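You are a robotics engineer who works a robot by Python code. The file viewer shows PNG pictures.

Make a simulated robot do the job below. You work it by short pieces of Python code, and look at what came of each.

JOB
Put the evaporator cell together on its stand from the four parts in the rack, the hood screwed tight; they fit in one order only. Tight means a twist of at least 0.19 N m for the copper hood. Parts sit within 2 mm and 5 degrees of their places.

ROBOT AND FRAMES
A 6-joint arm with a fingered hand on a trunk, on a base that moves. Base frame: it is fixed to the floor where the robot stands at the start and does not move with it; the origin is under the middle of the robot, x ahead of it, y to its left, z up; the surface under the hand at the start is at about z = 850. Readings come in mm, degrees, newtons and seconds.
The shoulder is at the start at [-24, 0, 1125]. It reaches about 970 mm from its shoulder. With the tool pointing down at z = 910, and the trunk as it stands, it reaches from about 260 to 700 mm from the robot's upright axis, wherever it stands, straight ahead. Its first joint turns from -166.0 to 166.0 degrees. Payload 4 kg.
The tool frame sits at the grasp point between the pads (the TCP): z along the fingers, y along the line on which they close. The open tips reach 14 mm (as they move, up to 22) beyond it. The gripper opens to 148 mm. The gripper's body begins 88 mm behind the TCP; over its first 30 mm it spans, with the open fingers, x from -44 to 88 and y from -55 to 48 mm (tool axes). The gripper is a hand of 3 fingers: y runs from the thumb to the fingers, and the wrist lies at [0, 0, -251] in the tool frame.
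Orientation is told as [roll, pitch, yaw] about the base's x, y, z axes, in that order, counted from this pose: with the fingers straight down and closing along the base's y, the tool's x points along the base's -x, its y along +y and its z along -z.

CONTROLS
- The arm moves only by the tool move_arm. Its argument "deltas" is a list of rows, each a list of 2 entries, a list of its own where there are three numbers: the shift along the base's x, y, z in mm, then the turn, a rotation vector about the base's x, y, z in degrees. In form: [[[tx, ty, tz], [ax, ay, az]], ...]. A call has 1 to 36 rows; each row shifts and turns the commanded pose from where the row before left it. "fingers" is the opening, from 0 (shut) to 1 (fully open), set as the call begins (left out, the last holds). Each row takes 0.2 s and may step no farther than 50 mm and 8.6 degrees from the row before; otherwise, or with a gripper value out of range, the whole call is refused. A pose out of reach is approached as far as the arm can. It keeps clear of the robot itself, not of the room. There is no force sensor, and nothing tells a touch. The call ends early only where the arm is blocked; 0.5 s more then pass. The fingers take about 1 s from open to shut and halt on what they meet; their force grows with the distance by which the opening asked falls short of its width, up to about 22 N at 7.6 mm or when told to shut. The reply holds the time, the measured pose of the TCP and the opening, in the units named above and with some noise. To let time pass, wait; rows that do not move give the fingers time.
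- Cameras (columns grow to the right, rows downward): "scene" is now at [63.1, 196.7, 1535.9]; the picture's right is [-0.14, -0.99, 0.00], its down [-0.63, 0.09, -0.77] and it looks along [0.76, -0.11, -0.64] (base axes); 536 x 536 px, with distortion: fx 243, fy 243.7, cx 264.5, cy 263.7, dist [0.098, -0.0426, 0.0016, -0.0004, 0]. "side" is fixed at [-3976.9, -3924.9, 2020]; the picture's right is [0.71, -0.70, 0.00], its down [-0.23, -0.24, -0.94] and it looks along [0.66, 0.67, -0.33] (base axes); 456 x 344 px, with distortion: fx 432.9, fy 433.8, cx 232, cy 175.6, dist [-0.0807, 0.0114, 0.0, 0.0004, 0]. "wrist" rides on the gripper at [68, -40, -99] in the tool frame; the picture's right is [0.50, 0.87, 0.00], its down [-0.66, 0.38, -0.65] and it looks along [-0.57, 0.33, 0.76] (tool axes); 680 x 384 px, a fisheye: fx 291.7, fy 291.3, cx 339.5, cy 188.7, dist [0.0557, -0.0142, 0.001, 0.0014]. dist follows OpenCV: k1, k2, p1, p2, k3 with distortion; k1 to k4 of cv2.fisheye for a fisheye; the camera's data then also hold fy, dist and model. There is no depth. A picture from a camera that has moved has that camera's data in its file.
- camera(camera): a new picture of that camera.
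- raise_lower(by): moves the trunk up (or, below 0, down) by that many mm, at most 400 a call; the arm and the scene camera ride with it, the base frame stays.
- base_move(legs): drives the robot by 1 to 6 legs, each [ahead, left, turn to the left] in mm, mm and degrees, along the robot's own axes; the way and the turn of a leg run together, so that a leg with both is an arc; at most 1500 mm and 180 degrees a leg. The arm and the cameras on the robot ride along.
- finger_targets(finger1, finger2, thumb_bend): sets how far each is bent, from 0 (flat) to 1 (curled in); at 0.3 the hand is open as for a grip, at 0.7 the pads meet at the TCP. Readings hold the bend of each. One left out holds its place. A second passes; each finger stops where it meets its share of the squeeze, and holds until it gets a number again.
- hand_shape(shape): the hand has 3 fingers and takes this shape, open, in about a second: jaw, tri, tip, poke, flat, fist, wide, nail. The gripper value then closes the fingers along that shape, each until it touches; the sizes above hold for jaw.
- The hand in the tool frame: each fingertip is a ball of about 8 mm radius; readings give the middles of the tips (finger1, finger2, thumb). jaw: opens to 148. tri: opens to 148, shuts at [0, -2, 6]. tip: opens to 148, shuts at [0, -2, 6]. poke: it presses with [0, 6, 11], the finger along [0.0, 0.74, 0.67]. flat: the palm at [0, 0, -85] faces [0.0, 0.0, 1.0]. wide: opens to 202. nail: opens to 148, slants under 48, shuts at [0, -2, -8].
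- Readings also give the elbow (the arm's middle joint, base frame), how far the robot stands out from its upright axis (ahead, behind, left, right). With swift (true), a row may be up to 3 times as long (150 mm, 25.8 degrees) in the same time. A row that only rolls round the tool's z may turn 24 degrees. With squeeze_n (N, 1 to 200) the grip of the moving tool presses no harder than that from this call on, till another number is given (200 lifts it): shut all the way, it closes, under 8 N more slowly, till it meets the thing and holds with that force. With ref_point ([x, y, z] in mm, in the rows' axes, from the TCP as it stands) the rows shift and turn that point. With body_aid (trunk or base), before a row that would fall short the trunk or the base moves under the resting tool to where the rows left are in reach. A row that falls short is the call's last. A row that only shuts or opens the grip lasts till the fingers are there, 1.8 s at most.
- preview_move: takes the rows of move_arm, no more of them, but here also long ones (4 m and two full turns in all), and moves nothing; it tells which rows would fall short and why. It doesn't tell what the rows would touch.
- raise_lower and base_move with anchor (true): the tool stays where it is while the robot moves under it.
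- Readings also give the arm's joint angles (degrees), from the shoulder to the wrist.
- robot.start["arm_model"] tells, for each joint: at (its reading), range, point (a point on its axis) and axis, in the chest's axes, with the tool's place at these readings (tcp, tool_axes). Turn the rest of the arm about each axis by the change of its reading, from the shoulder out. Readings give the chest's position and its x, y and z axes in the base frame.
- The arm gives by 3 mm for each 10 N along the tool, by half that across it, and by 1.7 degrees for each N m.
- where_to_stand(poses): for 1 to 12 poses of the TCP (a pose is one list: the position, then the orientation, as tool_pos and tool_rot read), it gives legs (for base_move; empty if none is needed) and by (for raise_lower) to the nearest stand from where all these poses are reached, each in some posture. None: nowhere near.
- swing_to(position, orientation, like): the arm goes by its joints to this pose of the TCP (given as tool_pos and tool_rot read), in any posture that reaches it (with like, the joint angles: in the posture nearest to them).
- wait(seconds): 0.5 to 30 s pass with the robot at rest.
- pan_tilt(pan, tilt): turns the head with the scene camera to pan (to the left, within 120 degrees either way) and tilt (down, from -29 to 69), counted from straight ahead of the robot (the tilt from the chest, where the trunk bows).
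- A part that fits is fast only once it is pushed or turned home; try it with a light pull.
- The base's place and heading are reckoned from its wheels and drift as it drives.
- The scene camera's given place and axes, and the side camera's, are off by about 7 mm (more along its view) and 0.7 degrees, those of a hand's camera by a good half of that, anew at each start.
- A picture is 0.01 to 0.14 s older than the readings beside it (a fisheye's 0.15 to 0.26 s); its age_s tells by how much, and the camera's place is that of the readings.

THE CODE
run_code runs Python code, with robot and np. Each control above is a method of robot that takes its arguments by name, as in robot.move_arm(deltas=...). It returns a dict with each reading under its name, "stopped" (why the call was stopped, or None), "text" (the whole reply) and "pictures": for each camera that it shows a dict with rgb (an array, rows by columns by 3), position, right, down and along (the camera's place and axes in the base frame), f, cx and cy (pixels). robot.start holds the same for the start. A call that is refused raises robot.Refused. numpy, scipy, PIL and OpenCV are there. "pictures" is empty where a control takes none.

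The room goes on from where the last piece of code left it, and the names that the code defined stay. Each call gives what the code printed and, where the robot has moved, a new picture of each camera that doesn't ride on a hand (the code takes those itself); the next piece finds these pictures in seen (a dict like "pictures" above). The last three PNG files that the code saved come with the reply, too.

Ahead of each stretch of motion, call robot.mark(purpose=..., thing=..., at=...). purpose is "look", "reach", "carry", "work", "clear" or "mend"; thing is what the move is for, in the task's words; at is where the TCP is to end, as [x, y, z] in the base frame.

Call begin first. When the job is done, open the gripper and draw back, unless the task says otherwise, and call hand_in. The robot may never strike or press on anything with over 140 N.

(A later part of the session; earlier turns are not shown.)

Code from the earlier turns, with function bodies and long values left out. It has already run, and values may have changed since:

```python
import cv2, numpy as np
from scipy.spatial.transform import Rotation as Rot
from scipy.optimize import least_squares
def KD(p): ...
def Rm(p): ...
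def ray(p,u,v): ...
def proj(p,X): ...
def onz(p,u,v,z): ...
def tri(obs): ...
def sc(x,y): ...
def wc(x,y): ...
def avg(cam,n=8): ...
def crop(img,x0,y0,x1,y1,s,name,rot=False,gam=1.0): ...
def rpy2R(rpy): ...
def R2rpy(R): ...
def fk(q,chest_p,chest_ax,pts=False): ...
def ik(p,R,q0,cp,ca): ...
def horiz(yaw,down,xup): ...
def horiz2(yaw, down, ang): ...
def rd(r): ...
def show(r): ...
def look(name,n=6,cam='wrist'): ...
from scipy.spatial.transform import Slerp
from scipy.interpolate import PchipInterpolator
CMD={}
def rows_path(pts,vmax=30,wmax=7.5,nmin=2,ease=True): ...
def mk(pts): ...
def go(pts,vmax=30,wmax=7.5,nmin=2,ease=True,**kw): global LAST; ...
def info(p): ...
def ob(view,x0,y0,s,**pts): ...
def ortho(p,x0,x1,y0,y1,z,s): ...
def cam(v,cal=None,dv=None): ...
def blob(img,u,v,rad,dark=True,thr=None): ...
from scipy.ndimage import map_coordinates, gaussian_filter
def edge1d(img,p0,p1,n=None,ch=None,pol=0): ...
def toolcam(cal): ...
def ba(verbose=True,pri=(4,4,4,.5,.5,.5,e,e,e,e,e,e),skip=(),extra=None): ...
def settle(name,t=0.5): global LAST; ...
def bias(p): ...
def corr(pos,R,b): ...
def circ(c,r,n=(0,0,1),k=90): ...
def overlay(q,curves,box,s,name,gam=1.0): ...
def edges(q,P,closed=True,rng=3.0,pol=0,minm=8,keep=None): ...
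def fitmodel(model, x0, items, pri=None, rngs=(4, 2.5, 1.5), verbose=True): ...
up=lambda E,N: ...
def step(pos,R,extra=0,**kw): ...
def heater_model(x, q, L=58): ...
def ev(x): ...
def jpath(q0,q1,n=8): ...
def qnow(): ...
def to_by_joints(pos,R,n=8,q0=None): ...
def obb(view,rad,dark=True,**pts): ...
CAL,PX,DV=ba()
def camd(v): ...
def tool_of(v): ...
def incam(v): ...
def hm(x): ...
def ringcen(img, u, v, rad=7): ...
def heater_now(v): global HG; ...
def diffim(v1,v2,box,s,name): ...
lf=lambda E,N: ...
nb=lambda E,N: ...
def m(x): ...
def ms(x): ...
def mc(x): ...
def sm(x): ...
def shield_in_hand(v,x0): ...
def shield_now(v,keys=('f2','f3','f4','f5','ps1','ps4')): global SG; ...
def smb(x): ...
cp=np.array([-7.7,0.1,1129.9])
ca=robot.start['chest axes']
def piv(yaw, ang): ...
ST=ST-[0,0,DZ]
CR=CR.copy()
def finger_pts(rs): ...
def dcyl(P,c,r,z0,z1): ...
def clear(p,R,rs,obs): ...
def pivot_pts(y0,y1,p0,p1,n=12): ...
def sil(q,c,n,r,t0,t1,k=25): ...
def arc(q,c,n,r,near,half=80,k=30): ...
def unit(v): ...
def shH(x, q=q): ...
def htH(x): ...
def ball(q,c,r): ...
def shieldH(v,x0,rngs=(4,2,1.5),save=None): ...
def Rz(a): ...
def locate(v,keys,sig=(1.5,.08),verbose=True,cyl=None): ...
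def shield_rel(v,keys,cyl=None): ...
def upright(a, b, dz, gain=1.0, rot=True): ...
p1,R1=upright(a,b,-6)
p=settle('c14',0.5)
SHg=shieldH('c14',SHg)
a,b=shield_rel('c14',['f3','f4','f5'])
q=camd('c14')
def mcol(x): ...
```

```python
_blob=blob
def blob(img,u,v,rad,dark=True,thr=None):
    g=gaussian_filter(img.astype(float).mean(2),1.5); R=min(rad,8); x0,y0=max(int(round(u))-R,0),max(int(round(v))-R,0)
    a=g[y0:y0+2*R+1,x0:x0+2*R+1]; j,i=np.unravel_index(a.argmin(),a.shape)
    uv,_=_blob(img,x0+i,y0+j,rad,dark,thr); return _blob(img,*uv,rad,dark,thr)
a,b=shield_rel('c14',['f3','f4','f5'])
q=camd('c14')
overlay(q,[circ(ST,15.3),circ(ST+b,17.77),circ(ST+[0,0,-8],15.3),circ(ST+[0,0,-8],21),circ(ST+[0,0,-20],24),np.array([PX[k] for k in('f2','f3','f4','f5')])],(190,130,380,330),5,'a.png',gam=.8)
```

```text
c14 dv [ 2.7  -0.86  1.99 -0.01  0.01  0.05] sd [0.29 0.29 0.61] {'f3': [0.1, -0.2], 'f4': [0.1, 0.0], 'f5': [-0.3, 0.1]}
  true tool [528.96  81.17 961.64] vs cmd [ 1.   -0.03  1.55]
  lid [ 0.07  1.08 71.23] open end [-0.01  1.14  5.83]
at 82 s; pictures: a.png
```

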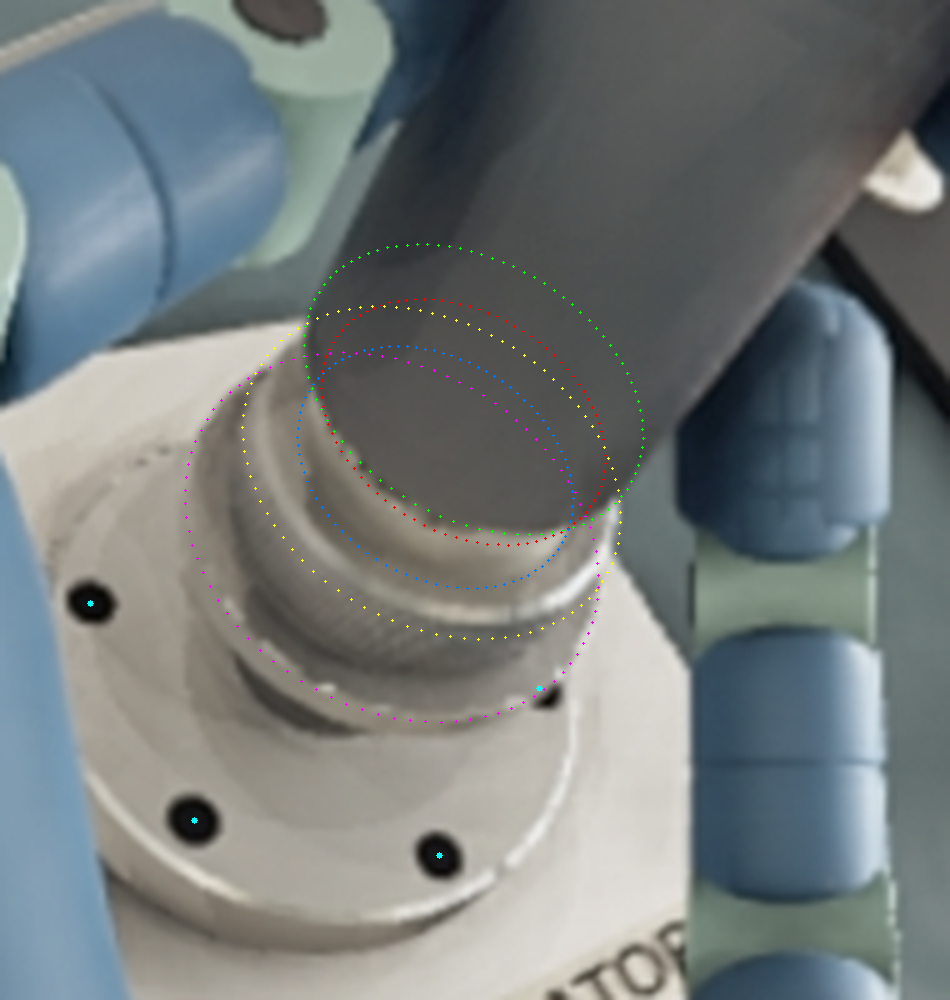

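```python
robot.mark(purpose='work',thing='shield',at=[528,80,949])
r=go([(CMD['p']+[-0.3,-0.6,-2],CMD['R']),(CMD['p']+[-0.3,-0.6,-8],CMD['R'])],vmax=2,ease=False)
p=settle('c15',0.5); print(LAST['fingertips'])
SHg=shieldH('c15',SHg); a,b=shield_rel('c15',['f3','f4','f5'])
q=camd('c15'); overlay(q,[circ(ST+b,17.77),circ(ST+[0,0,-6.5],15.3)],(190,130,380,330),5,'a.png',gam=.8)
```

```text
t 83.5 pos [527.8, 79.8, 952.1] rot [-69.9, 89.3, 82.2] w 34.9 stop None q [-33.2, 50.1, 0.0, 127.9, -118.9, 95.5, -87.5] bend [0.64, 0.64, 0.57]
   rows 5 err [ 0.14 -0.8   0.02] [-0.19 -0.25  0.1 ]
c15 tp [526.28  80.45 952.34] rpy [-63.8   89.23  88.21] vs cmd [-1.38 -0.15  0.26] [-0.12 -0.17  0.01]
[[17.2, 8.9, 5.3], [-17.4, 8.7, 5.2], [0.1, -38.1, 8.2]]
fit [ 28.81 -14.72   5.78  -0.01  -0.04] sd [0.43 0.21 0.71 0.   0.01] [('l', 17, 0.51), ('r', 19, 0.31), ('open', 23, 0.21), ('lid', 30, 0.31)]
   tilt deg [-0.56 -2.4 ] open end [-36.53 -15.37   3.04]
c15 dv [ 1.95 -0.56  0.35 -0.01  0.01  0.04] sd [0.26 0.28 0.55] {'f3': [0.0, -0.1], 'f4': [0.2, -0.0], 'f5': [-0.3, 0.1]}
  true tool [528.23  79.88 952.69] vs cmd [ 0.57 -0.71  0.61]
  lid [-0.07 -0.9  60.7 ] open end [-2.17  1.81 -4.61]
at 84 s; pictures: scene, side, a.png
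```

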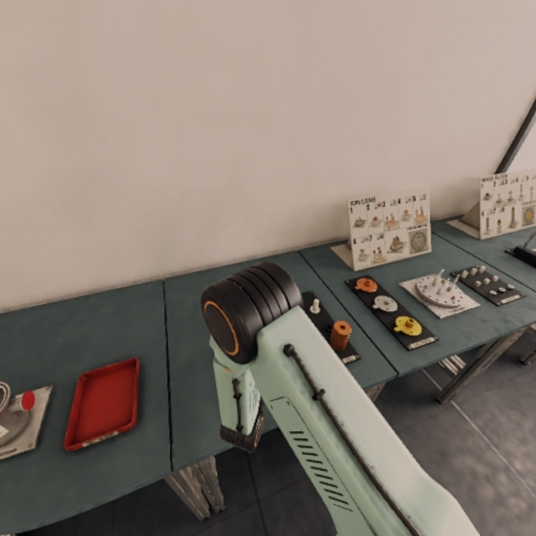

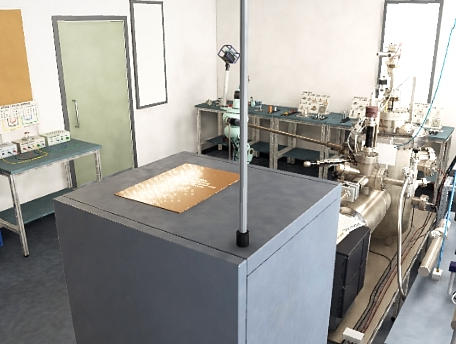

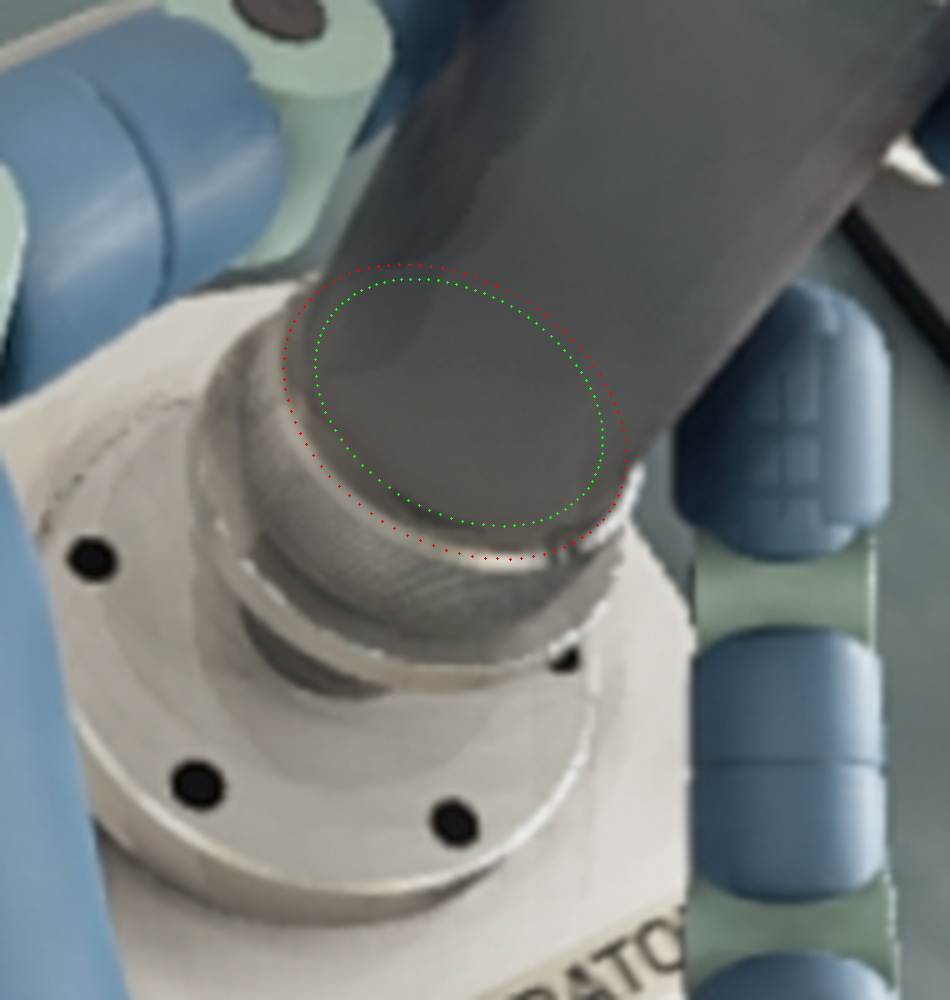

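```python
diffim('c14','c15',(200,40,480,300),4,'b.png')
def lidfit(v,x0):
    q=incam(v)
    def mm(x):
        d=shH(x,q); n=unit([-1,x[3],x[4]]); d['ap']=circ(x[:3],x[5],n); d['far']=arc(q,x[:3],n,17.77,False,70); return d
    x=fitmodel(mm,[*x0[:5],9.7],[(q,'l',0,None,False),(q,'r',0,None,False),(q,'ap',1,None),(q,'lid',0,None,False)],pri=[3,3,3,.03,.03,.5],rngs=(3,2,1.5)); print('   tilt',np.degrees(x[3:5])); return x[:5]
G14=lidfit('c14',[30.4,-15.05,4.9,.01,.005]); G15=lidfit('c15',G14)
r=go([(CMD['p']+[0,0,-5],CMD['R'])],vmax=1.7,ease=False)
p=settle('c16',0.5); print(LAST['fingertips'])
SHg=lidfit('c16',G15); a,b=shield_rel('c16',['f3','f4','f5'])
q=camd('c16'); overlay(q,[circ(ST+b,17.77)],(190,130,380,330),5,'a.png',gam=.8)
diffim('c15','c16',(200,40,480,300),4,'c.png')
```

```text
fit [ 31.02 -15.23   4.2    0.02   0.02   8.92] sd [0.17 0.13 0.39 0.   0.01 0.12] [('l', 17, 0.15), ('r', 24, 0.23), ('ap', 90, 0.4), ('lid', 30, 0.24)]
   tilt [0.87 1.28]
fit [ 30.83 -15.18   3.9    0.01   0.03   8.96] sd [0.16 0.13 0.38 0.   0.01 0.12] [('l', 17, 0.16), ('r', 23, 0.17), ('ap', 83, 0.31), ('lid', 30, 0.21)]
   tilt [0.55 1.78]
t 84.8 pos [527.2, 79.9, 949.8] rot [-75.4, 89.3, 76.5] w 34.9 stop None q [-33.1, 50.8, 0.0, 127.5, -118.9, 95.7, -87.3] bend [0.64, 0.64, 0.56]
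   rows 3 err [-0.46 -0.7   2.72] [-0.2  -0.31 -0.1 ]
c16 tp [527.04  80.98 949.77] rpy [-79.82  89.25  72.28] vs cmd [-0.61  0.38  2.69] [-0.17 -0.38  0.1 ]
[[17.2, 8.9, 5.3], [-17.1, 9.6, 4.8], [0.1, -38.1, 8.2]]
fit [ 32.31 -15.83   3.64   0.02   0.04   9.08] sd [0.17 0.15 0.44 0.   0.01 0.16] [('l', 14, 0.11), ('r', 17, 0.28), ('ap', 68, 0.45), ('lid', 30, 0.34)]
   tilt [1.34 2.08]
c16 dv [ 1.37 -0.92 -0.45 -0.01  0.01  0.04] sd [0.26 0.28 0.52] {'f3': [-0.0, -0.1], 'f4': [0.2, -0.0], 'f5': [-0.2, 0.1]}
  true tool [528.41  80.05 949.32] vs cmd [ 0.75 -0.54  2.23]
  lid [-1.39  1.25 60.87] open end [ 0.24 -0.41 -4.48]
at 85 s; pictures: scene, side, b.png, a.png, c.png
```

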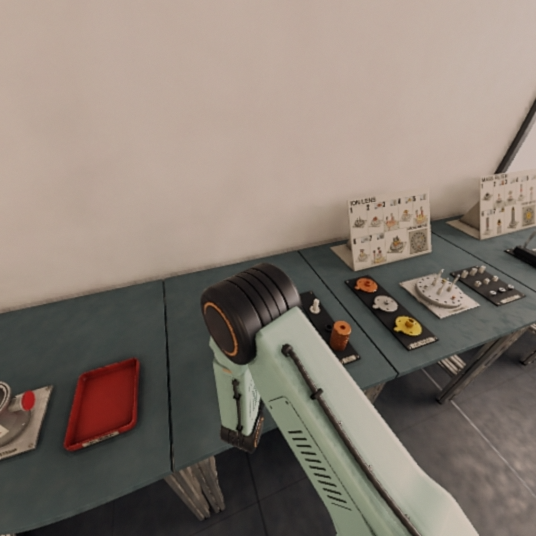

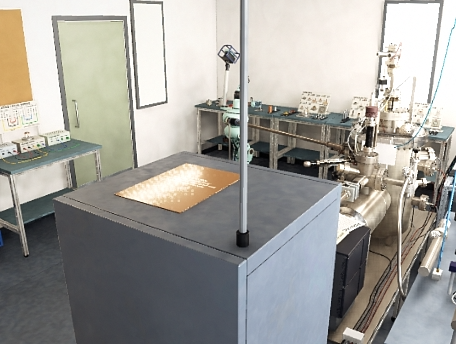

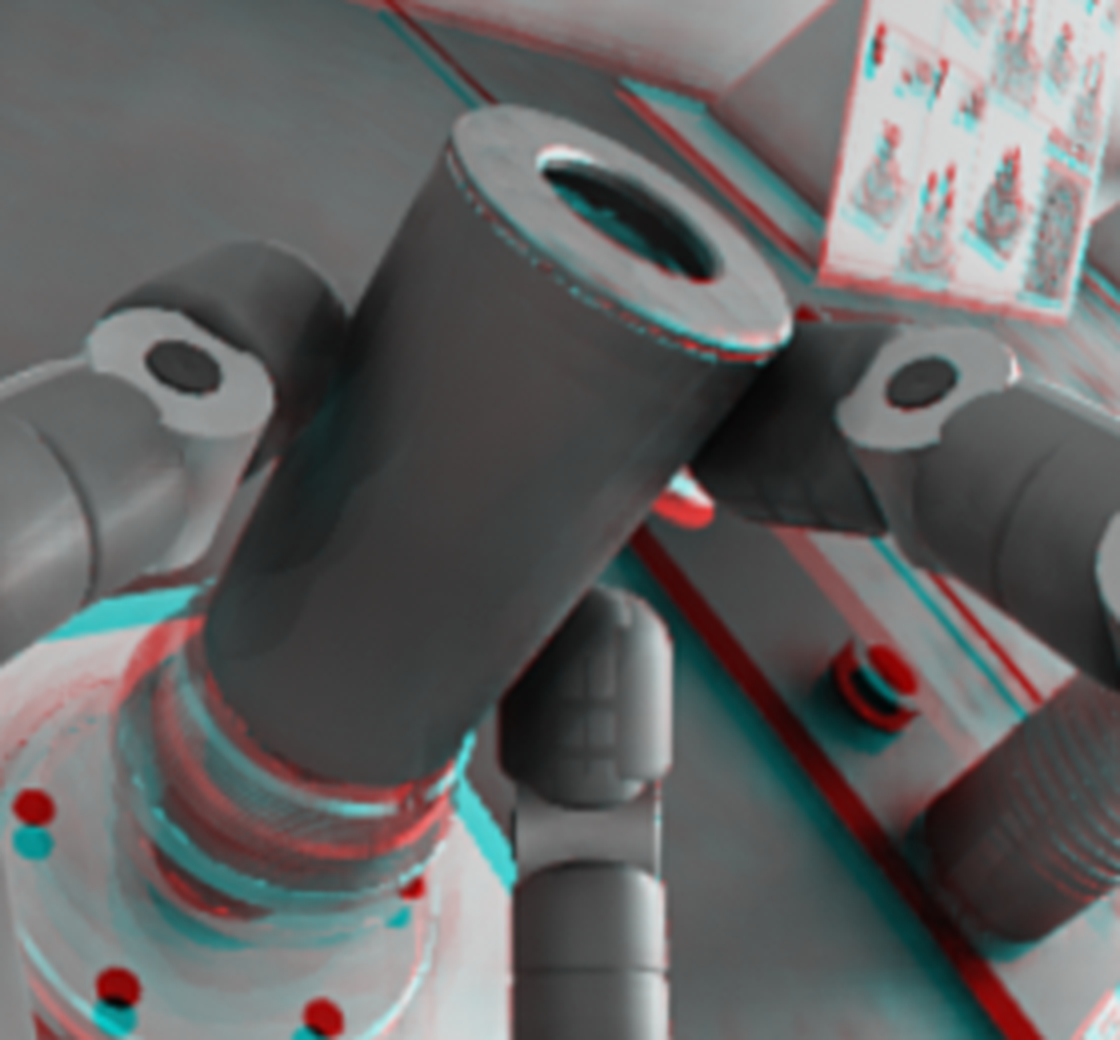

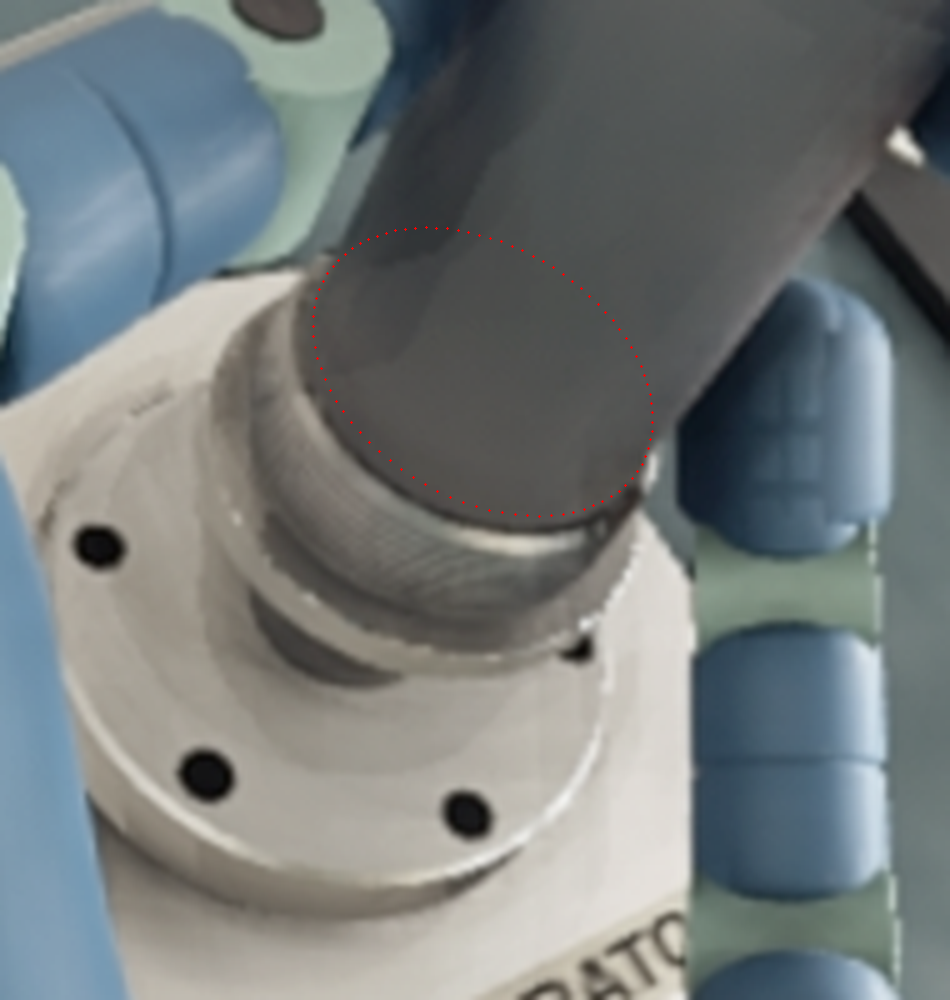

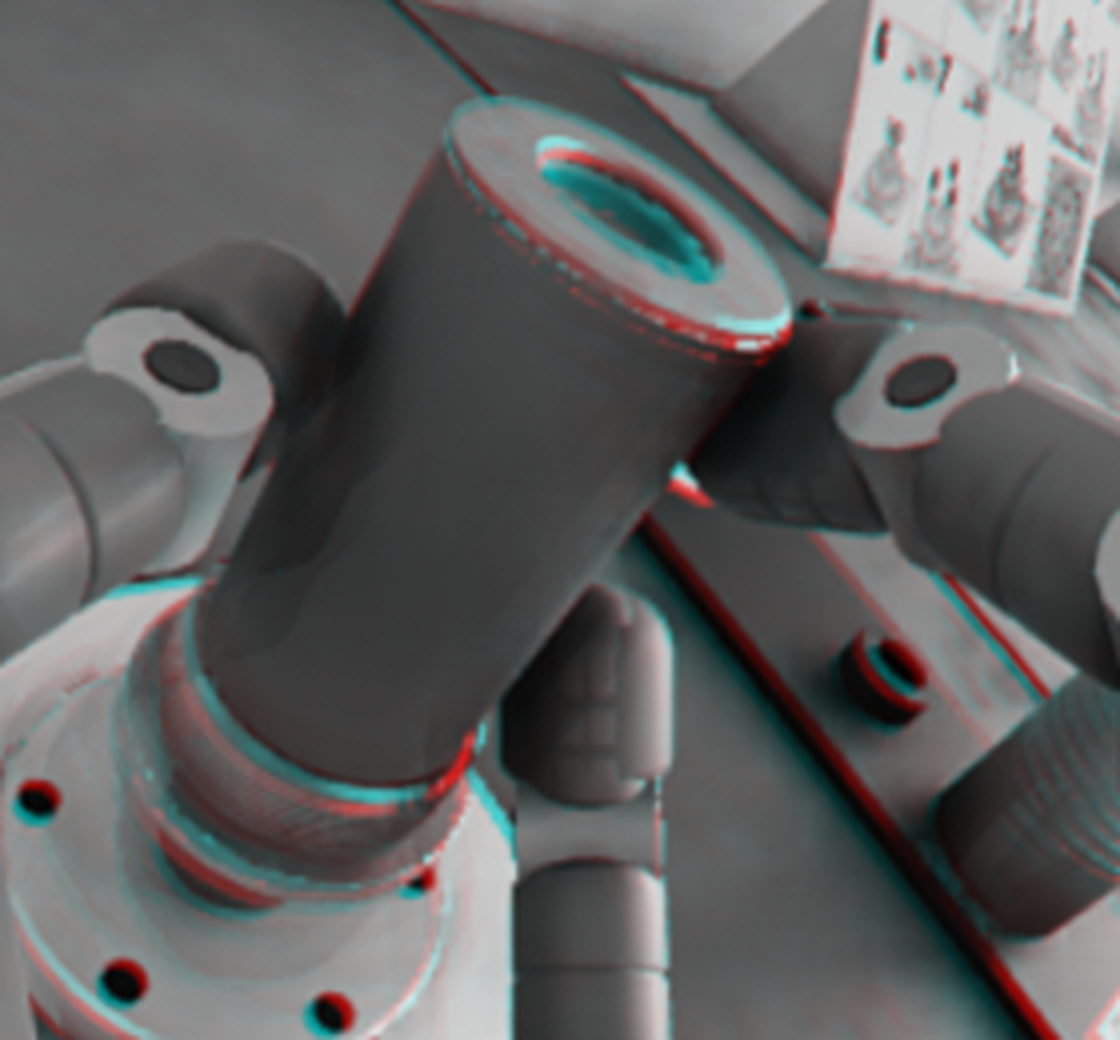

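```python
OB3=dict(cell=(ST,17.8,914,982),collar=(ST,24,895,915),flange=(ST,35,850,872),hood=(PX['hood'],25,858,944))
CRP=np.array([656.8,-88.8]); print(CR)
pA=np.array([528,80.5,949.5]); RA=CMD['R']
pB=pA+RA@np.array([0,7,-4])+[0,0,20]; pC=pA+RA@np.array([0,8,-8])+[0,0,75]
qa,_=ik(pC,RA,qnow(),cp,ca); pE=np.array([CRP[0]+1.5,CRP[1]-1,945]); RE=rpy2R([0,0,-45])
qb,er=ik(pE,RE,[8,40,0,70,0,60,-50],cp,ca); print(qa.round(0),qb.round(0),er)
mid=[]
for t in np.linspace(0,1,11)[1:]:
    p_,R_=fk(qa+(qb-qa)*t,cp,ca); mid.append((p_,R_)); print(p_.round(0),R_[:,2],{k:v[0] for k,v in clear(p_,R_,(30,30,50),OB3).items()})
```

```text
[656.56 -88.01 860.72  17.01 907.81   6.36 903.     8.  ]
[ -34.   37.    0.  134. -118.   92.  -93.] [  8.  45.   0.  66.   1.  62. -54.] 2.6028029655491154e-13
[ 524.   19. 1019.] [ 0.72 -0.7  -0.04] {'cell': 34.9, 'collar': 68.1, 'flange': 96.2, 'hood': 96.2, 'table': 106.7}
[ 519.  -31. 1007.] [ 0.51 -0.86 -0.1 ] {'cell': 30.1, 'collar': 74.3, 'flange': 96.0, 'hood': 51.6, 'table': 96.4}
[508. -67. 991.] [ 0.28 -0.94 -0.2 ] {'cell': 21.2, 'collar': 67.0, 'flange': 97.2, 'hood': 16.6, 'table': 84.6}
[498. -90. 971.] [ 0.05 -0.94 -0.33] {'cell': 18.3, 'collar': 64.5, 'flange': 96.8, 'hood': -5.3, 'table': 73.1}
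[495. -99. 950.] [-0.13 -0.87 -0.48] {'cell': 20.3, 'collar': 66.0, 'flange': 95.3, 'hood': -12.4, 'table': 59.5}
[502. -99. 931.] [-0.25 -0.73 -0.63] {'cell': 34.2, 'collar': 72.9, 'flange': 97.3, 'hood': -12.5, 'table': 45.4}
[523. -93. 917.] [-0.3  -0.55 -0.78] {'cell': 55.7, 'collar': 87.7, 'flange': 109.8, 'hood': -8.4, 'table': 36.2}
[558. -86. 913.] [-0.27 -0.36 -0.89] {'cell': 83.3, 'collar': 92.1, 'flange': 104.7, 'hood': 2.2, 'table': 37.1}
[604. -84. 922.] [-0.16 -0.17 -0.97] {'cell': 97.0, 'collar': 101.8, 'flange': 112.1, 'hood': 31.2, 'table': 50.6}
[658. -90. 945.] [-0. -0. -1.] {'cell': 134.5, 'collar': 145.9, 'flange': 154.2, 'hood': 71.7, 'table': 78.5}
at 85 s; pictures: none, as the robot has not moved
```

```python
def simulate(pts,rs,obs,vmax=30,wmax=7.5,every=2,q=None,start=None):
    p_,R_=start if start else (CMD['p'].copy(),CMD['R'].copy())
    rows=rows_path([(p_,R_)]+mk(pts),vmax,wmax); q=qnow() if q is None else q; worst={}
    for i,(d,w) in enumerate(rows):
        p_=p_+d; R_=Rot.from_rotvec(np.radians(w)).as_matrix()@R_; q,er=ik(p_,R_,q,cp,ca); c=clear(p_,R_,rs,obs)
        if i%every==0 or i==len(rows)-1: print(i,p_.round(0),q.round(0),{k:v[0] for k,v in c.items()})
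    return rows
sl=Slerp([0,1],Rot.from_matrix([RA,RE])); Rt=lambda t: sl(t).as_matrix()
pts=[(pB,RA),(pC,Rt(.04)),([575,20,1052],Rt(.35)),([640,-65,1010],Rt(.78)),(pE,RE)]
rows=simulate(pts,(28,28,55),OB3); print(len(rows),robot.preview_move(deltas=rows)['text'])
```

```text
0 [524.  78. 957.] [ -33.   49.    0.  129. -119.   95.  -88.] {'cell': 4.3, 'collar': 7.7, 'flange': 37.0, 'hood': 141.3, 'table': 47.8}
2 [ 518.   77. 1014.] [ -33.   38.    0.  136. -123.   93.  -94.] {'cell': 11.7, 'collar': 59.6, 'flange': 95.4, 'hood': 145.2, 'table': 107.4}
4 [ 522.   73. 1035.] [ -28.   31.    0.  143. -136.   89. -104.] {'cell': 29.2, 'collar': 84.5, 'flange': 122.3, 'hood': 141.0, 'table': 135.3}
6 [ 539.   56. 1045.] [ -17.   24.    0.  146. -157.   80. -114.] {'cell': 32.4, 'collar': 99.4, 'flange': 141.6, 'hood': 121.4, 'table': 156.1}
8 [ 561.   35. 1051.] [  -4.   19.    0.  144. -178.   66. -121.] {'cell': 30.2, 'collar': 97.2, 'flange': 140.2, 'hood': 105.5, 'table': 162.2}
10 [ 579.   16. 1052.] [   5.   15.    0.  138. -200.   50. -121.] {'cell': 32.3, 'collar': 94.0, 'flange': 135.7, 'hood': 104.9, 'table': 157.5}
12 [ 594.   -3. 1048.] [  11.   15.    0.  130. -225.   39. -112.] {'cell': 47.1, 'collar': 95.1, 'flange': 132.5, 'hood': 111.9, 'table': 150.7}
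14 [ 609.  -22. 1041.] [  15.   17.    0.  120. -257.   32.  -94.] {'cell': 72.3, 'collar': 104.5, 'flange': 134.9, 'hood': 100.7, 'table': 142.6}
16 [ 622.  -41. 1030.] [  16.   20.    0.  108. -289.   33.  -74.] {'cell': 102.0, 'collar': 121.7, 'flange': 144.4, 'hood': 79.6, 'table': 134.1}
18 [ 634.  -57. 1018.] [  16.   25.    0.   97. -314.   39.  -60.] {'cell': 131.9, 'collar': 143.3, 'flange': 159.1, 'hood': 66.3, 'table': 126.0}
20 [ 644.  -70. 1003.] [  14.   31.    0.   86. -333.   47.  -54.] {'cell': 139.7, 'collar': 161.6, 'flange': 175.1, 'hood': 61.5, 'table': 117.8}
22 [652. -81. 978.] [  11.   37.    0.   75. -346.   55.  -52.] {'cell': 138.8, 'collar': 156.6, 'flange': 168.1, 'hood': 61.3, 'table': 101.2}
24 [657. -88. 951.] [   9.   44.    0.   67. -357.   61.  -53.] {'cell': 135.3, 'collar': 148.6, 'flange': 158.1, 'hood': 67.8, 'table': 82.4}
25 [658. -90. 945.] [   8.   45.    0.   66. -359.   62.  -54.] {'cell': 135.3, 'collar': 147.0, 'flange': 155.4, 'hood': 69.8, 'table': 78.5}
26 would fall short: row 8, 9, 10, 11, 12, 13, 14, 15, 16, 17, 18, 19, 20, 21, 22, 23, 24, 25, 26 (row 8: joint 3, 4 at its end (1 is at the shoulder); short by 4.0 mm and 2.0 degrees; another posture of the arm reaches the last pose; with body_aid the robot looks for a place from which the rows are in reach)
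fingertips at the last pose, as now bent (base frame): [[651.0, -72.0, 941.0], [675.0, -96.0, 941.0], [630.0, -117.0, 938.0]]
at 85 s; pictures: scene, side
```

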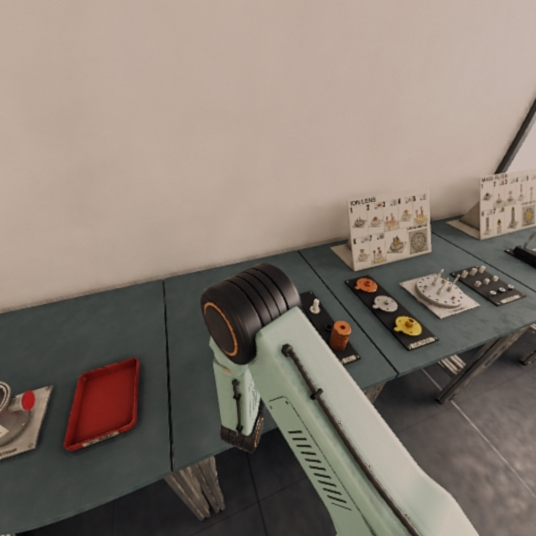

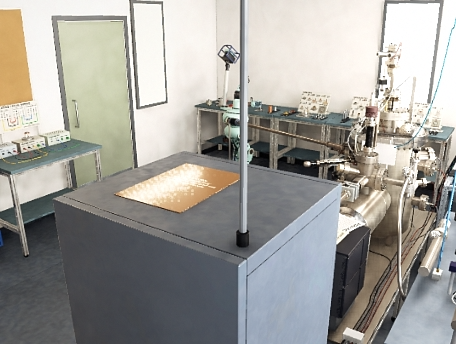

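```python
def hybrid(P,qa,qb,n=12,tw=None):
    P=np.array(P,float); s=np.r_[0,np.cumsum(np.linalg.norm(np.diff(P,axis=0),axis=1))]; f=PchipInterpolator(s/s[-1],P); out=[]; x=qa[[0,1,3]]
    for t in np.linspace(0,1,n+1)[1:]:
        u=t if tw is None else tw(t); w=qa[4:]+(qb[4:]-qa[4:])*u
        x=least_squares(lambda x:fk(np.r_[x[0],x[1],0,x[2],w],cp,ca)[0]-f(t),x).x
        out.append(fk(np.r_[x[0],x[1],0,x[2],w],cp,ca))
    return out
hy=hybrid([pC,[560,30,1048],[625,-50,1020],[654,-85,970],pE],qa,qb,tw=lambda t:min(1,t/.9)); hy[-1]=(pE,RE)
pts=[(pB,RA),(pC,RA)]+hy
rows=simulate(pts,(28,28,55),OB3,wmax=8); print(len(rows),robot.preview_move(deltas=rows)['text'])
```

```text
0 [524.  78. 957.] [ -33.   49.    0.  129. -119.   95.  -88.] {'cell': 4.2, 'collar': 7.4, 'flange': 36.8, 'hood': 141.3, 'table': 47.5}
2 [ 518.   77. 1012.] [ -34.   40.    0.  134. -118.   93.  -92.] {'cell': 9.9, 'collar': 55.7, 'flange': 90.8, 'hood': 146.3, 'table': 103.3}
4 [ 526.   68. 1033.] [ -35.   37.    0.  129. -110.   90.  -90.] {'cell': 18.0, 'collar': 67.9, 'flange': 103.7, 'hood': 147.8, 'table': 121.4}
6 [ 540.   53. 1042.] [ -34.   36.    0.  121. -101.   88.  -87.] {'cell': 11.5, 'collar': 66.4, 'flange': 107.2, 'hood': 143.2, 'table': 128.9}
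8 [ 551.   40. 1047.] [-32.  36.   0. 113. -91.  86. -84.] {'cell': 4.9, 'collar': 71.7, 'flange': 114.7, 'hood': 140.7, 'table': 136.7}
10 [ 563.   27. 1048.] [-30.  36.   0. 106. -82.  83. -81.] {'cell': 12.8, 'collar': 79.8, 'flange': 122.8, 'hood': 138.4, 'table': 144.8}
12 [ 574.   14. 1046.] [-27.  35.   0.  98. -74.  81. -78.] {'cell': 24.9, 'collar': 88.8, 'flange': 131.3, 'hood': 128.8, 'table': 153.3}
14 [ 585.   -1. 1043.] [-23.  36.   0.  91. -65.  79. -76.] {'cell': 49.0, 'collar': 103.6, 'flange': 141.8, 'hood': 118.8, 'table': 157.3}
16 [ 597.  -15. 1038.] [-19.  36.   0.  85. -56.  77. -73.] {'cell': 77.5, 'collar': 122.4, 'flange': 154.0, 'hood': 110.2, 'table': 156.7}
18 [ 608.  -29. 1032.] [-14.  36.   0.  80. -47.  74. -70.] {'cell': 82.4, 'collar': 132.3, 'flange': 164.4, 'hood': 103.9, 'table': 154.1}
20 [ 619.  -43. 1024.] [-10.  37.   0.  75. -37.  72. -66.] {'cell': 87.4, 'collar': 133.1, 'flange': 162.9, 'hood': 100.9, 'table': 150.5}
22 [ 630.  -56. 1015.] [ -5.  37.   0.  72. -27.  69. -63.] {'cell': 96.2, 'collar': 136.1, 'flange': 162.8, 'hood': 101.0, 'table': 142.2}
24 [ 640.  -69. 1001.] [  0.  38.   0.  69. -17.  67. -60.] {'cell': 108.1, 'collar': 140.5, 'flange': 163.0, 'hood': 93.1, 'table': 129.6}
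26 [649. -80. 983.] [  5.  40.   0.  68.  -6.  64. -56.] {'cell': 122.4, 'collar': 146.3, 'flange': 163.4, 'hood': 77.8, 'table': 114.2}
28 [657. -88. 956.] [  8.  43.   0.  67.   1.  62. -54.] {'cell': 133.7, 'collar': 148.8, 'flange': 159.6, 'hood': 70.6, 'table': 89.7}
29 [658. -90. 945.] [  8.  45.   0.  66.   1.  62. -54.] {'cell': 135.3, 'collar': 147.0, 'flange': 155.4, 'hood': 69.8, 'table': 78.5}
30 every row is in reach
fingertips at the last pose, as now bent (base frame): [[651.0, -72.0, 941.0], [675.0, -96.0, 941.0], [630.0, -117.0, 938.0]]
at 85 s; pictures: scene, side
```

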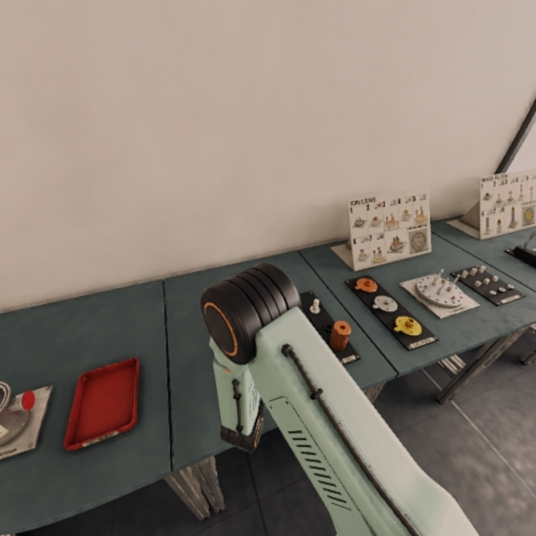

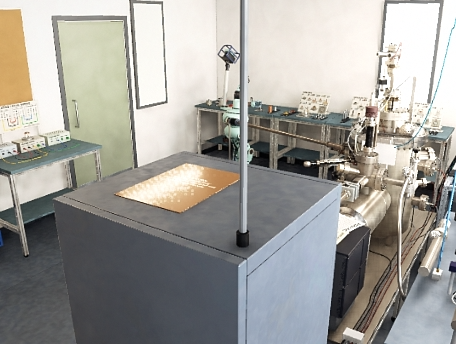

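```python
robot.mark(purpose='clear',thing='shield',at=[518,77,1040])
r=go([(CMD['p']+[0,0,2],CMD['R'])],vmax=3,nmin=1,ease=False)
r=robot.finger_targets(finger1=0.605,finger2=0.605,thumb_bend=0.45); show(r); print(r['fingertips'])
p=settle('c17',0.5)
SHg=lidfit('c17',[31.5,-15.3,4.5,0.01,0.01]); a,b=shield_rel('c17',['f3','f4','f5'])
q=camd('c17'); crop(q['rgb'],190,40,450,330,3,'a.png',gam=.8)
pC=pA+RA@np.array([0,8,-8])+[0,0,92]
r=go([(pB,RA),(pC,RA)],vmax=25)
p=settle('c18',0.5)
locate('c18',['f3','ps1','hood']); q=camd('c18')
def ml(x): return dict(o=circ(x[:3],17.77),ap=circ(x[:3],x[3]))
LID=fitmodel(ml,[*(ST+[0,0,60.5]),9.3],[(q,'o',0,None),(q,'ap',1,None)],pri=[3,3,3,1],rngs=(3,2,1.5)); print('lid',LID[:3]-ST)
overlay(q,list(ml(LID).values()),(190,190,350,360),6,'b.png',gam=.8)
```

```text
t 85.8 pos [527.2, 79.8, 950.0] rot [-44.6, 89.0, 107.5] w 34.3 stop None q [-33.1, 50.4, 0.0, 127.7, -119.0, 95.1, -87.5] bend [0.64, 0.64, 0.56]
   rows 1 err [-0.46 -0.8   0.92] [0.07 0.15 0.1 ]
t 86.9 pos [527.2, 79.8, 950.3] rot [-42.8, 89.0, 109.2] w 56.6 stop None q [-33.1, 50.3, 0.0, 127.7, -119.0, 95.1, -87.6] bend [0.6, 0.6, 0.45]
[[23.2, 13.3, 5.1], [-23.3, 12.6, 5.0], [-0.3, -55.0, 5.2]]
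c17 tp [527.23  81.82 949.23] rpy [-37.39  89.12 114.57] vs cmd [-0.43  1.23  0.14] [-0.08  0.22 -0.04]
fit [ 31.43 -16.01   3.9    0.02   0.03   8.68] sd [0.18 0.12 0.41 0.   0.01 0.15] [('l', 25, 0.16), ('r', 17, 0.2), ('ap', 73, 0.49), ('lid', 30, 0.15)]
   tilt [1.24 1.91]
c17 dv [ 1.4  -1.77  0.64 -0.01  0.01  0.05] sd [0.26 0.28 0.54] {'f3': [0.0, -0.2], 'f4': [0.2, 0.0], 'f5': [-0.3, 0.1]}
  true tool [528.63  80.06 949.87] vs cmd [ 0.97 -0.54  0.78]
  lid [-0.5   1.23 60.45] open end [ 0.33 -0.15 -4.93]
t 88.8 pos [513.6, 78.3, 1042.0] rot [-38.8, 89.1, 113.3] w 56.6 stop None q [-35.0, 33.9, 0.0, 135.9, -117.5, 91.3, -95.0] bend [0.6, 0.6, 0.45]
   rows 5 err [-3.58  1.11  0.52] [-0.06  0.21  0.1 ]
c18 tp [ 514.17   76.07 1042.4 ] rpy [-37.77  89.11 114.22] vs cmd [-3.01 -1.12  0.93] [-0.07  0.22 -0.01]
c18 dv [ 2.2   0.71 -1.31  0.   -0.    0.05] sd [0.33 0.36 0.76] {'f3': [0.0, 0.1], 'ps1': [-0.0, -0.1], 'hood': [-0.3, -0.3]}
  true tool [ 516.37   76.79 1041.1 ] vs cmd [-0.81 -0.41 -0.38]
fit [541.06  90.36 979.21   9.58] sd [0.47 0.39 0.68 0.1 ] [('o', 88, 0.24), ('ap', 90, 0.24)]
lid [ 0.76 -0.34 58.27]
at 89 s; pictures: scene, side, a.png, b.png
```

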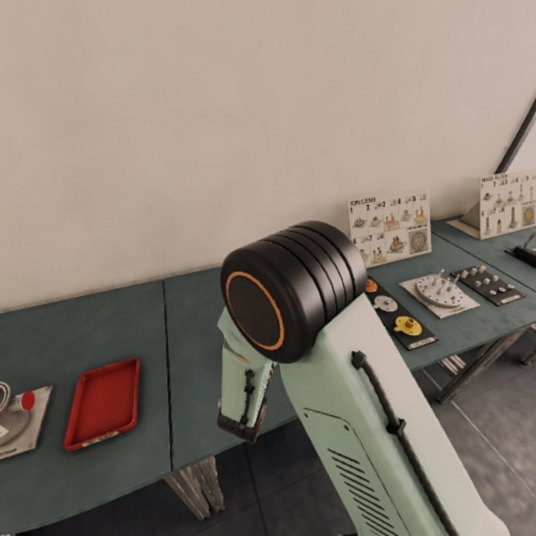

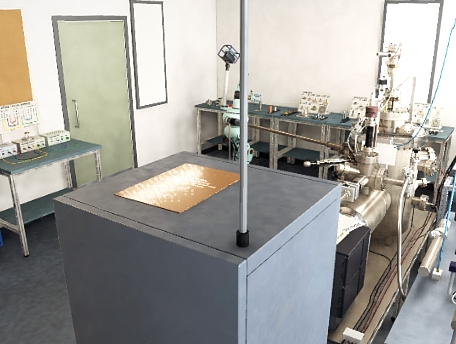

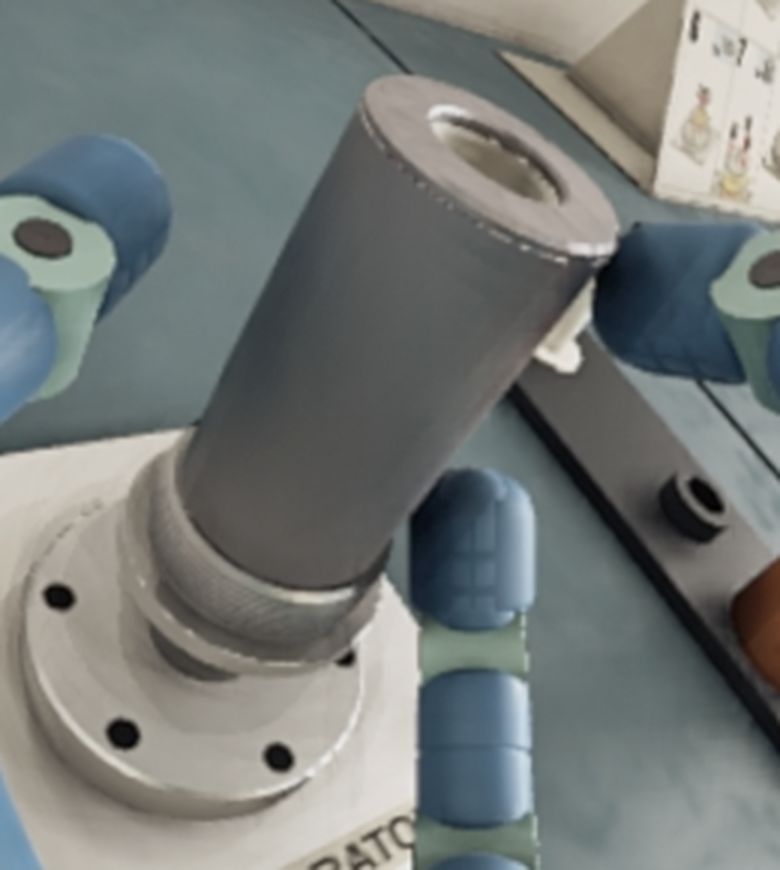

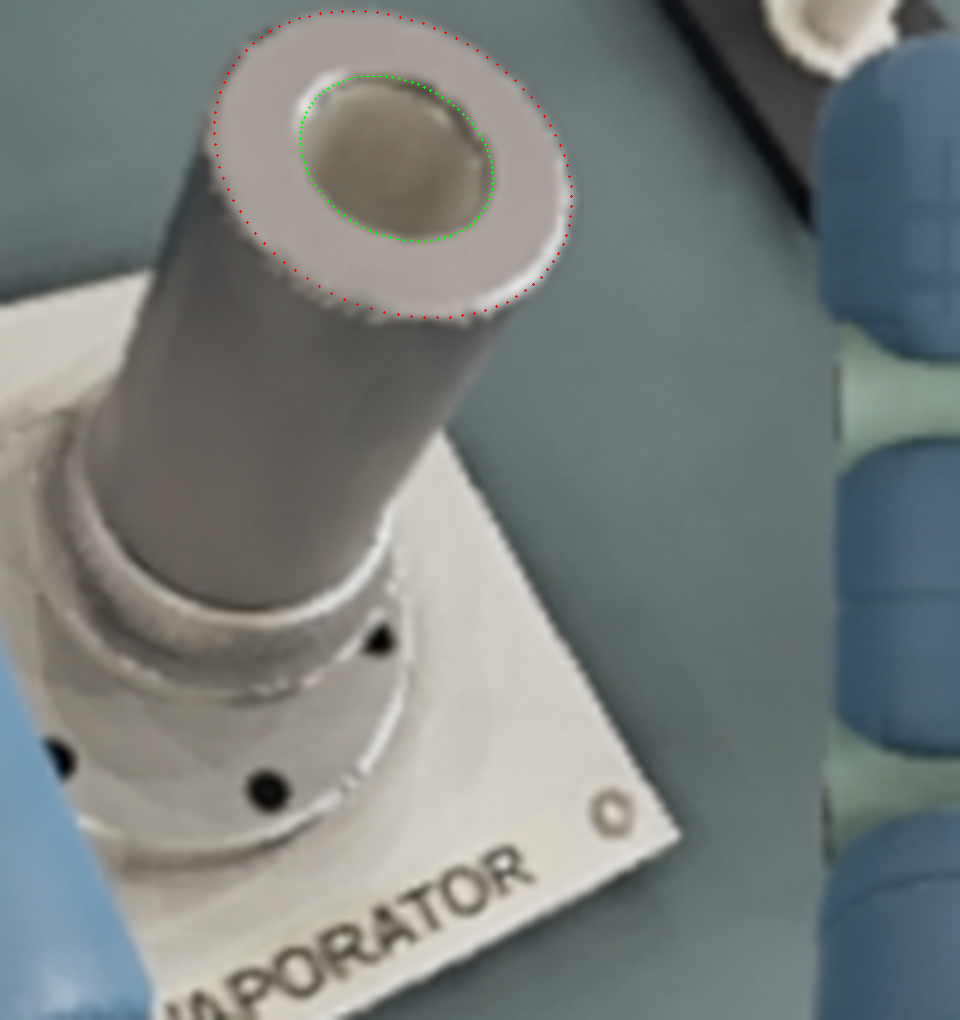

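```python
qa,_=ik(CMD['p'],CMD['R'],qnow(),cp,ca)
pE=np.array([658.3,-89.5,935]); qb,er=ik(pE,RE,qb,cp,ca)
hy=hybrid([CMD['p'],[560,28,1064],[625,-50,1028],[654,-85,970],pE],qa,qb,tw=lambda t:min(1,t/.88)); hy[-1]=(pE,RE)
rows=simulate(hy,(30,30,40),OB3,wmax=8.3,every=4)
robot.mark(purpose='reach',thing='crucible',at=[657,-89,900])
r=go(hy,wmax=8.3,fingers=0.28)
p=settle('d1',0.7); q=cam('d1')
def mc(x): return dict(lip=circ([x[0],x[1],x[2]],x[3]),top=circ([x[0],x[1],x[4]],x[5]))
y=fitmodel(mc,CR[:6],[(q,'lip',-1,lambda E,N:N[:,1]<.5),(q,'top',-1,None)],pri=[5,5,1.5,.2,1.5,.2],rngs=(5,3,1.5))
print('rel tool',y[:2]-q['tp'][:2],y[4]-q['tp'][2])
overlay(q,list(mc(y).values()),(270,40,430,200),6,'a.png',gam=1.3)
```

```text
0 [ 520.   74. 1044.] [ -35.   34.    0.  134. -116.   91.  -94.] {'cell': 28.9, 'collar': 81.9, 'flange': 117.7, 'hood': 154.4, 'table': 133.2}
4 [ 546.   45. 1061.] [-33.  33.   0. 118. -96.  86. -88.] {'cell': 20.7, 'collar': 84.3, 'flange': 126.8, 'hood': 148.0, 'table': 148.8}
8 [ 570.   16. 1063.] [-28.  33.   0. 102. -78.  81. -81.] {'cell': 33.7, 'collar': 100.2, 'flange': 143.2, 'hood': 142.4, 'table': 165.2}
12 [ 596.  -15. 1052.] [-20.  34.   0.  88. -59.  76. -75.] {'cell': 79.0, 'collar': 128.9, 'flange': 162.4, 'hood': 118.9, 'table': 168.4}
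16 [ 620.  -44. 1033.] [-10.  35.   0.  77. -39.  71. -68.] {'cell': 93.6, 'collar': 139.7, 'flange': 169.8, 'hood': 104.0, 'table': 158.0}
20 [ 642.  -71. 1003.] [  0.  38.   0.  70. -17.  66. -60.] {'cell': 109.6, 'collar': 141.9, 'flange': 164.4, 'hood': 98.8, 'table': 130.9}
24 [657. -89. 946.] [  8.  44.   0.  67.   1.  61. -54.] {'cell': 132.8, 'collar': 144.8, 'flange': 153.5, 'hood': 74.7, 'table': 79.6}
25 [658. -90. 935.] [  8.  46.   0.  66.   1.  61. -54.] {'cell': 133.9, 'collar': 142.3, 'flange': 148.9, 'hood': 73.7, 'table': 68.5}
t 95.0 pos [656.3, -89.7, 933.7] rot [0.1, 0.0, -45.2] w 43.6 stop None q [8.2, 45.2, 0.0, 66.7, 1.4, 60.6, -53.7] bend [0.59, 0.59, 0.58]
   rows 26 err [-2.  -0.2 -1.3] [ 0.07 -0.07 -0.2 ]
d1 tp [658.88 -88.34 933.89] rpy [  0.08  -0.11 -45.13] vs cmd [ 0.58  1.16 -1.11] [-0.02 -0.13 -0.13]
fit [657.59 -88.5  860.84  16.99 907.4    6.32] sd [0.51 0.14 1.2  0.14 0.86 0.1 ] [('lip', 58, 0.17), ('top', 62, 0.21)]
rel tool [-1.29 -0.15] -26.4884127131852
at 96 s; pictures: scene, side, a.png
```

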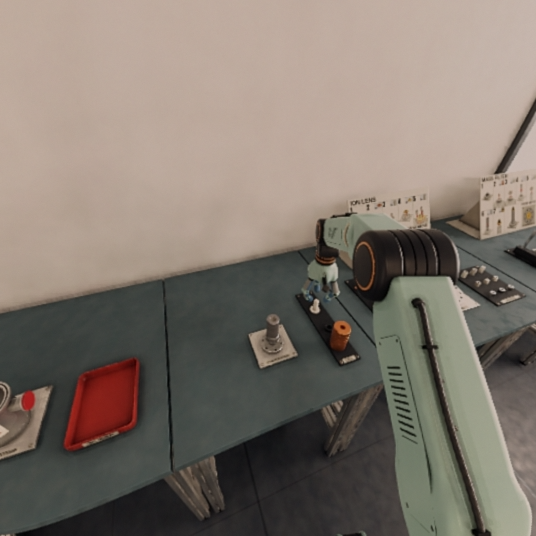

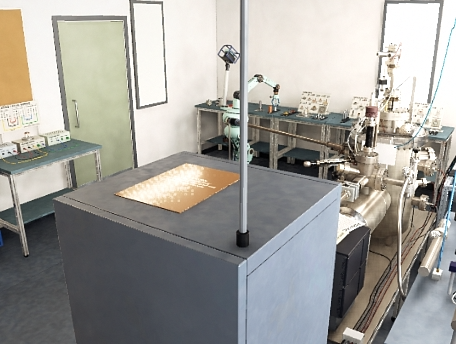

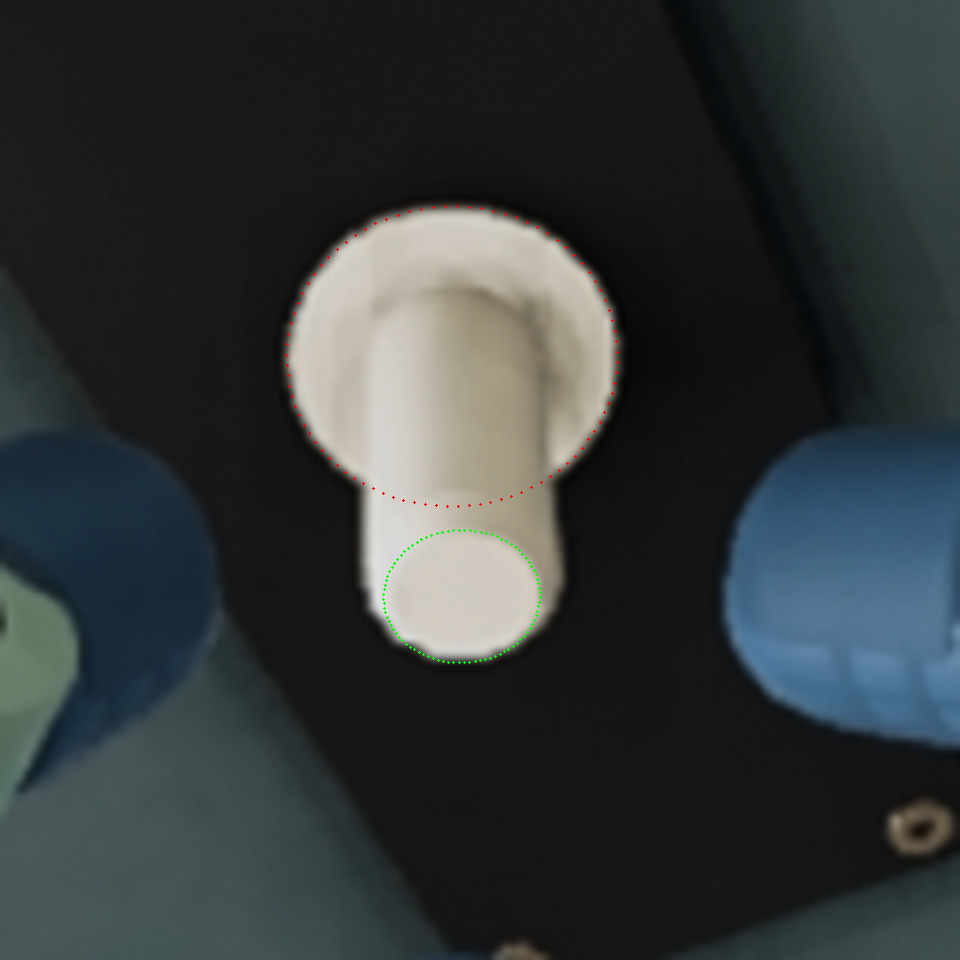

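```python
tgt=CMD['p']+[-1.6,-1.3,0]; tgt[2]=900.5
r=go([([tgt[0],tgt[1],922],RE),(tgt,RE)],vmax=12)
p=settle('d2',0.5); q=incam('d2')
CL=46.7
def cm(x,q):  # x: closed end centre in tool, tilts ; lip toward +z
    n=unit([x[3],x[4],1]); c=x[:3]; l,r=sil(q,c,n,x[5],7,20,10)
    return dict(top=circ(c,6.33,n),lip=arc(q,c+n*CL,n,17.0,True,115,50),l=l,r=r)
def cruc_v(v,x0,sides=True,rngs=(5,3,1.5)):
    q=incam(v); it=[(q,'top',-1,None),(q,'lip',0,None,False)]+([(q,'l',0,None,False),(q,'r',0,None,False)] if sides else [])
    x=fitmodel(lambda x:cm(x,q),x0,it,pri=[4,4,1.5,.1,.1,.5],rngs=rngs); print('   tilt',np.degrees(x[3:5]),'lip',x[:3]+CL*unit([x[3],x[4],1])); return x
CG=cruc_v('d2',[0,1,-8,0,0,8.5])
overlay(q,list(cm(CG,q).values()),(270,60,430,240),5,'a.png',gam=1.3)
```

```text
t 96.6 pos [655.8, -91.7, 899.6] rot [0.1, 0.0, -45.1] w 43.6 stop None q [8.3, 47.8, 0.0, 67.6, 1.4, 57.0, -53.9] bend [0.59, 0.59, 0.58]
   rows 3 err [-0.9 -0.9 -0.9] [ 0.07 -0.07 -0.1 ]
d2 tp [655.96 -91.33 900.58] rpy [  0.08  -0.11 -45.19] vs cmd [-0.74 -0.53  0.08] [-0.02 -0.13 -0.19]
fit [ 0.82  1.35 -6.32  0.01 -0.01  8.41] sd [0.47 0.39 0.68 0.01 0.01 0.14] [('top', 63, 0.24), ('lip', 50, 0.3), ('l', 10, 0.14), ('r', 10, 0.48)]
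   tilt [ 0.51 -0.4 ] lip [ 1.24  1.03 40.37]
at 97 s; pictures: scene, side, a.png
```

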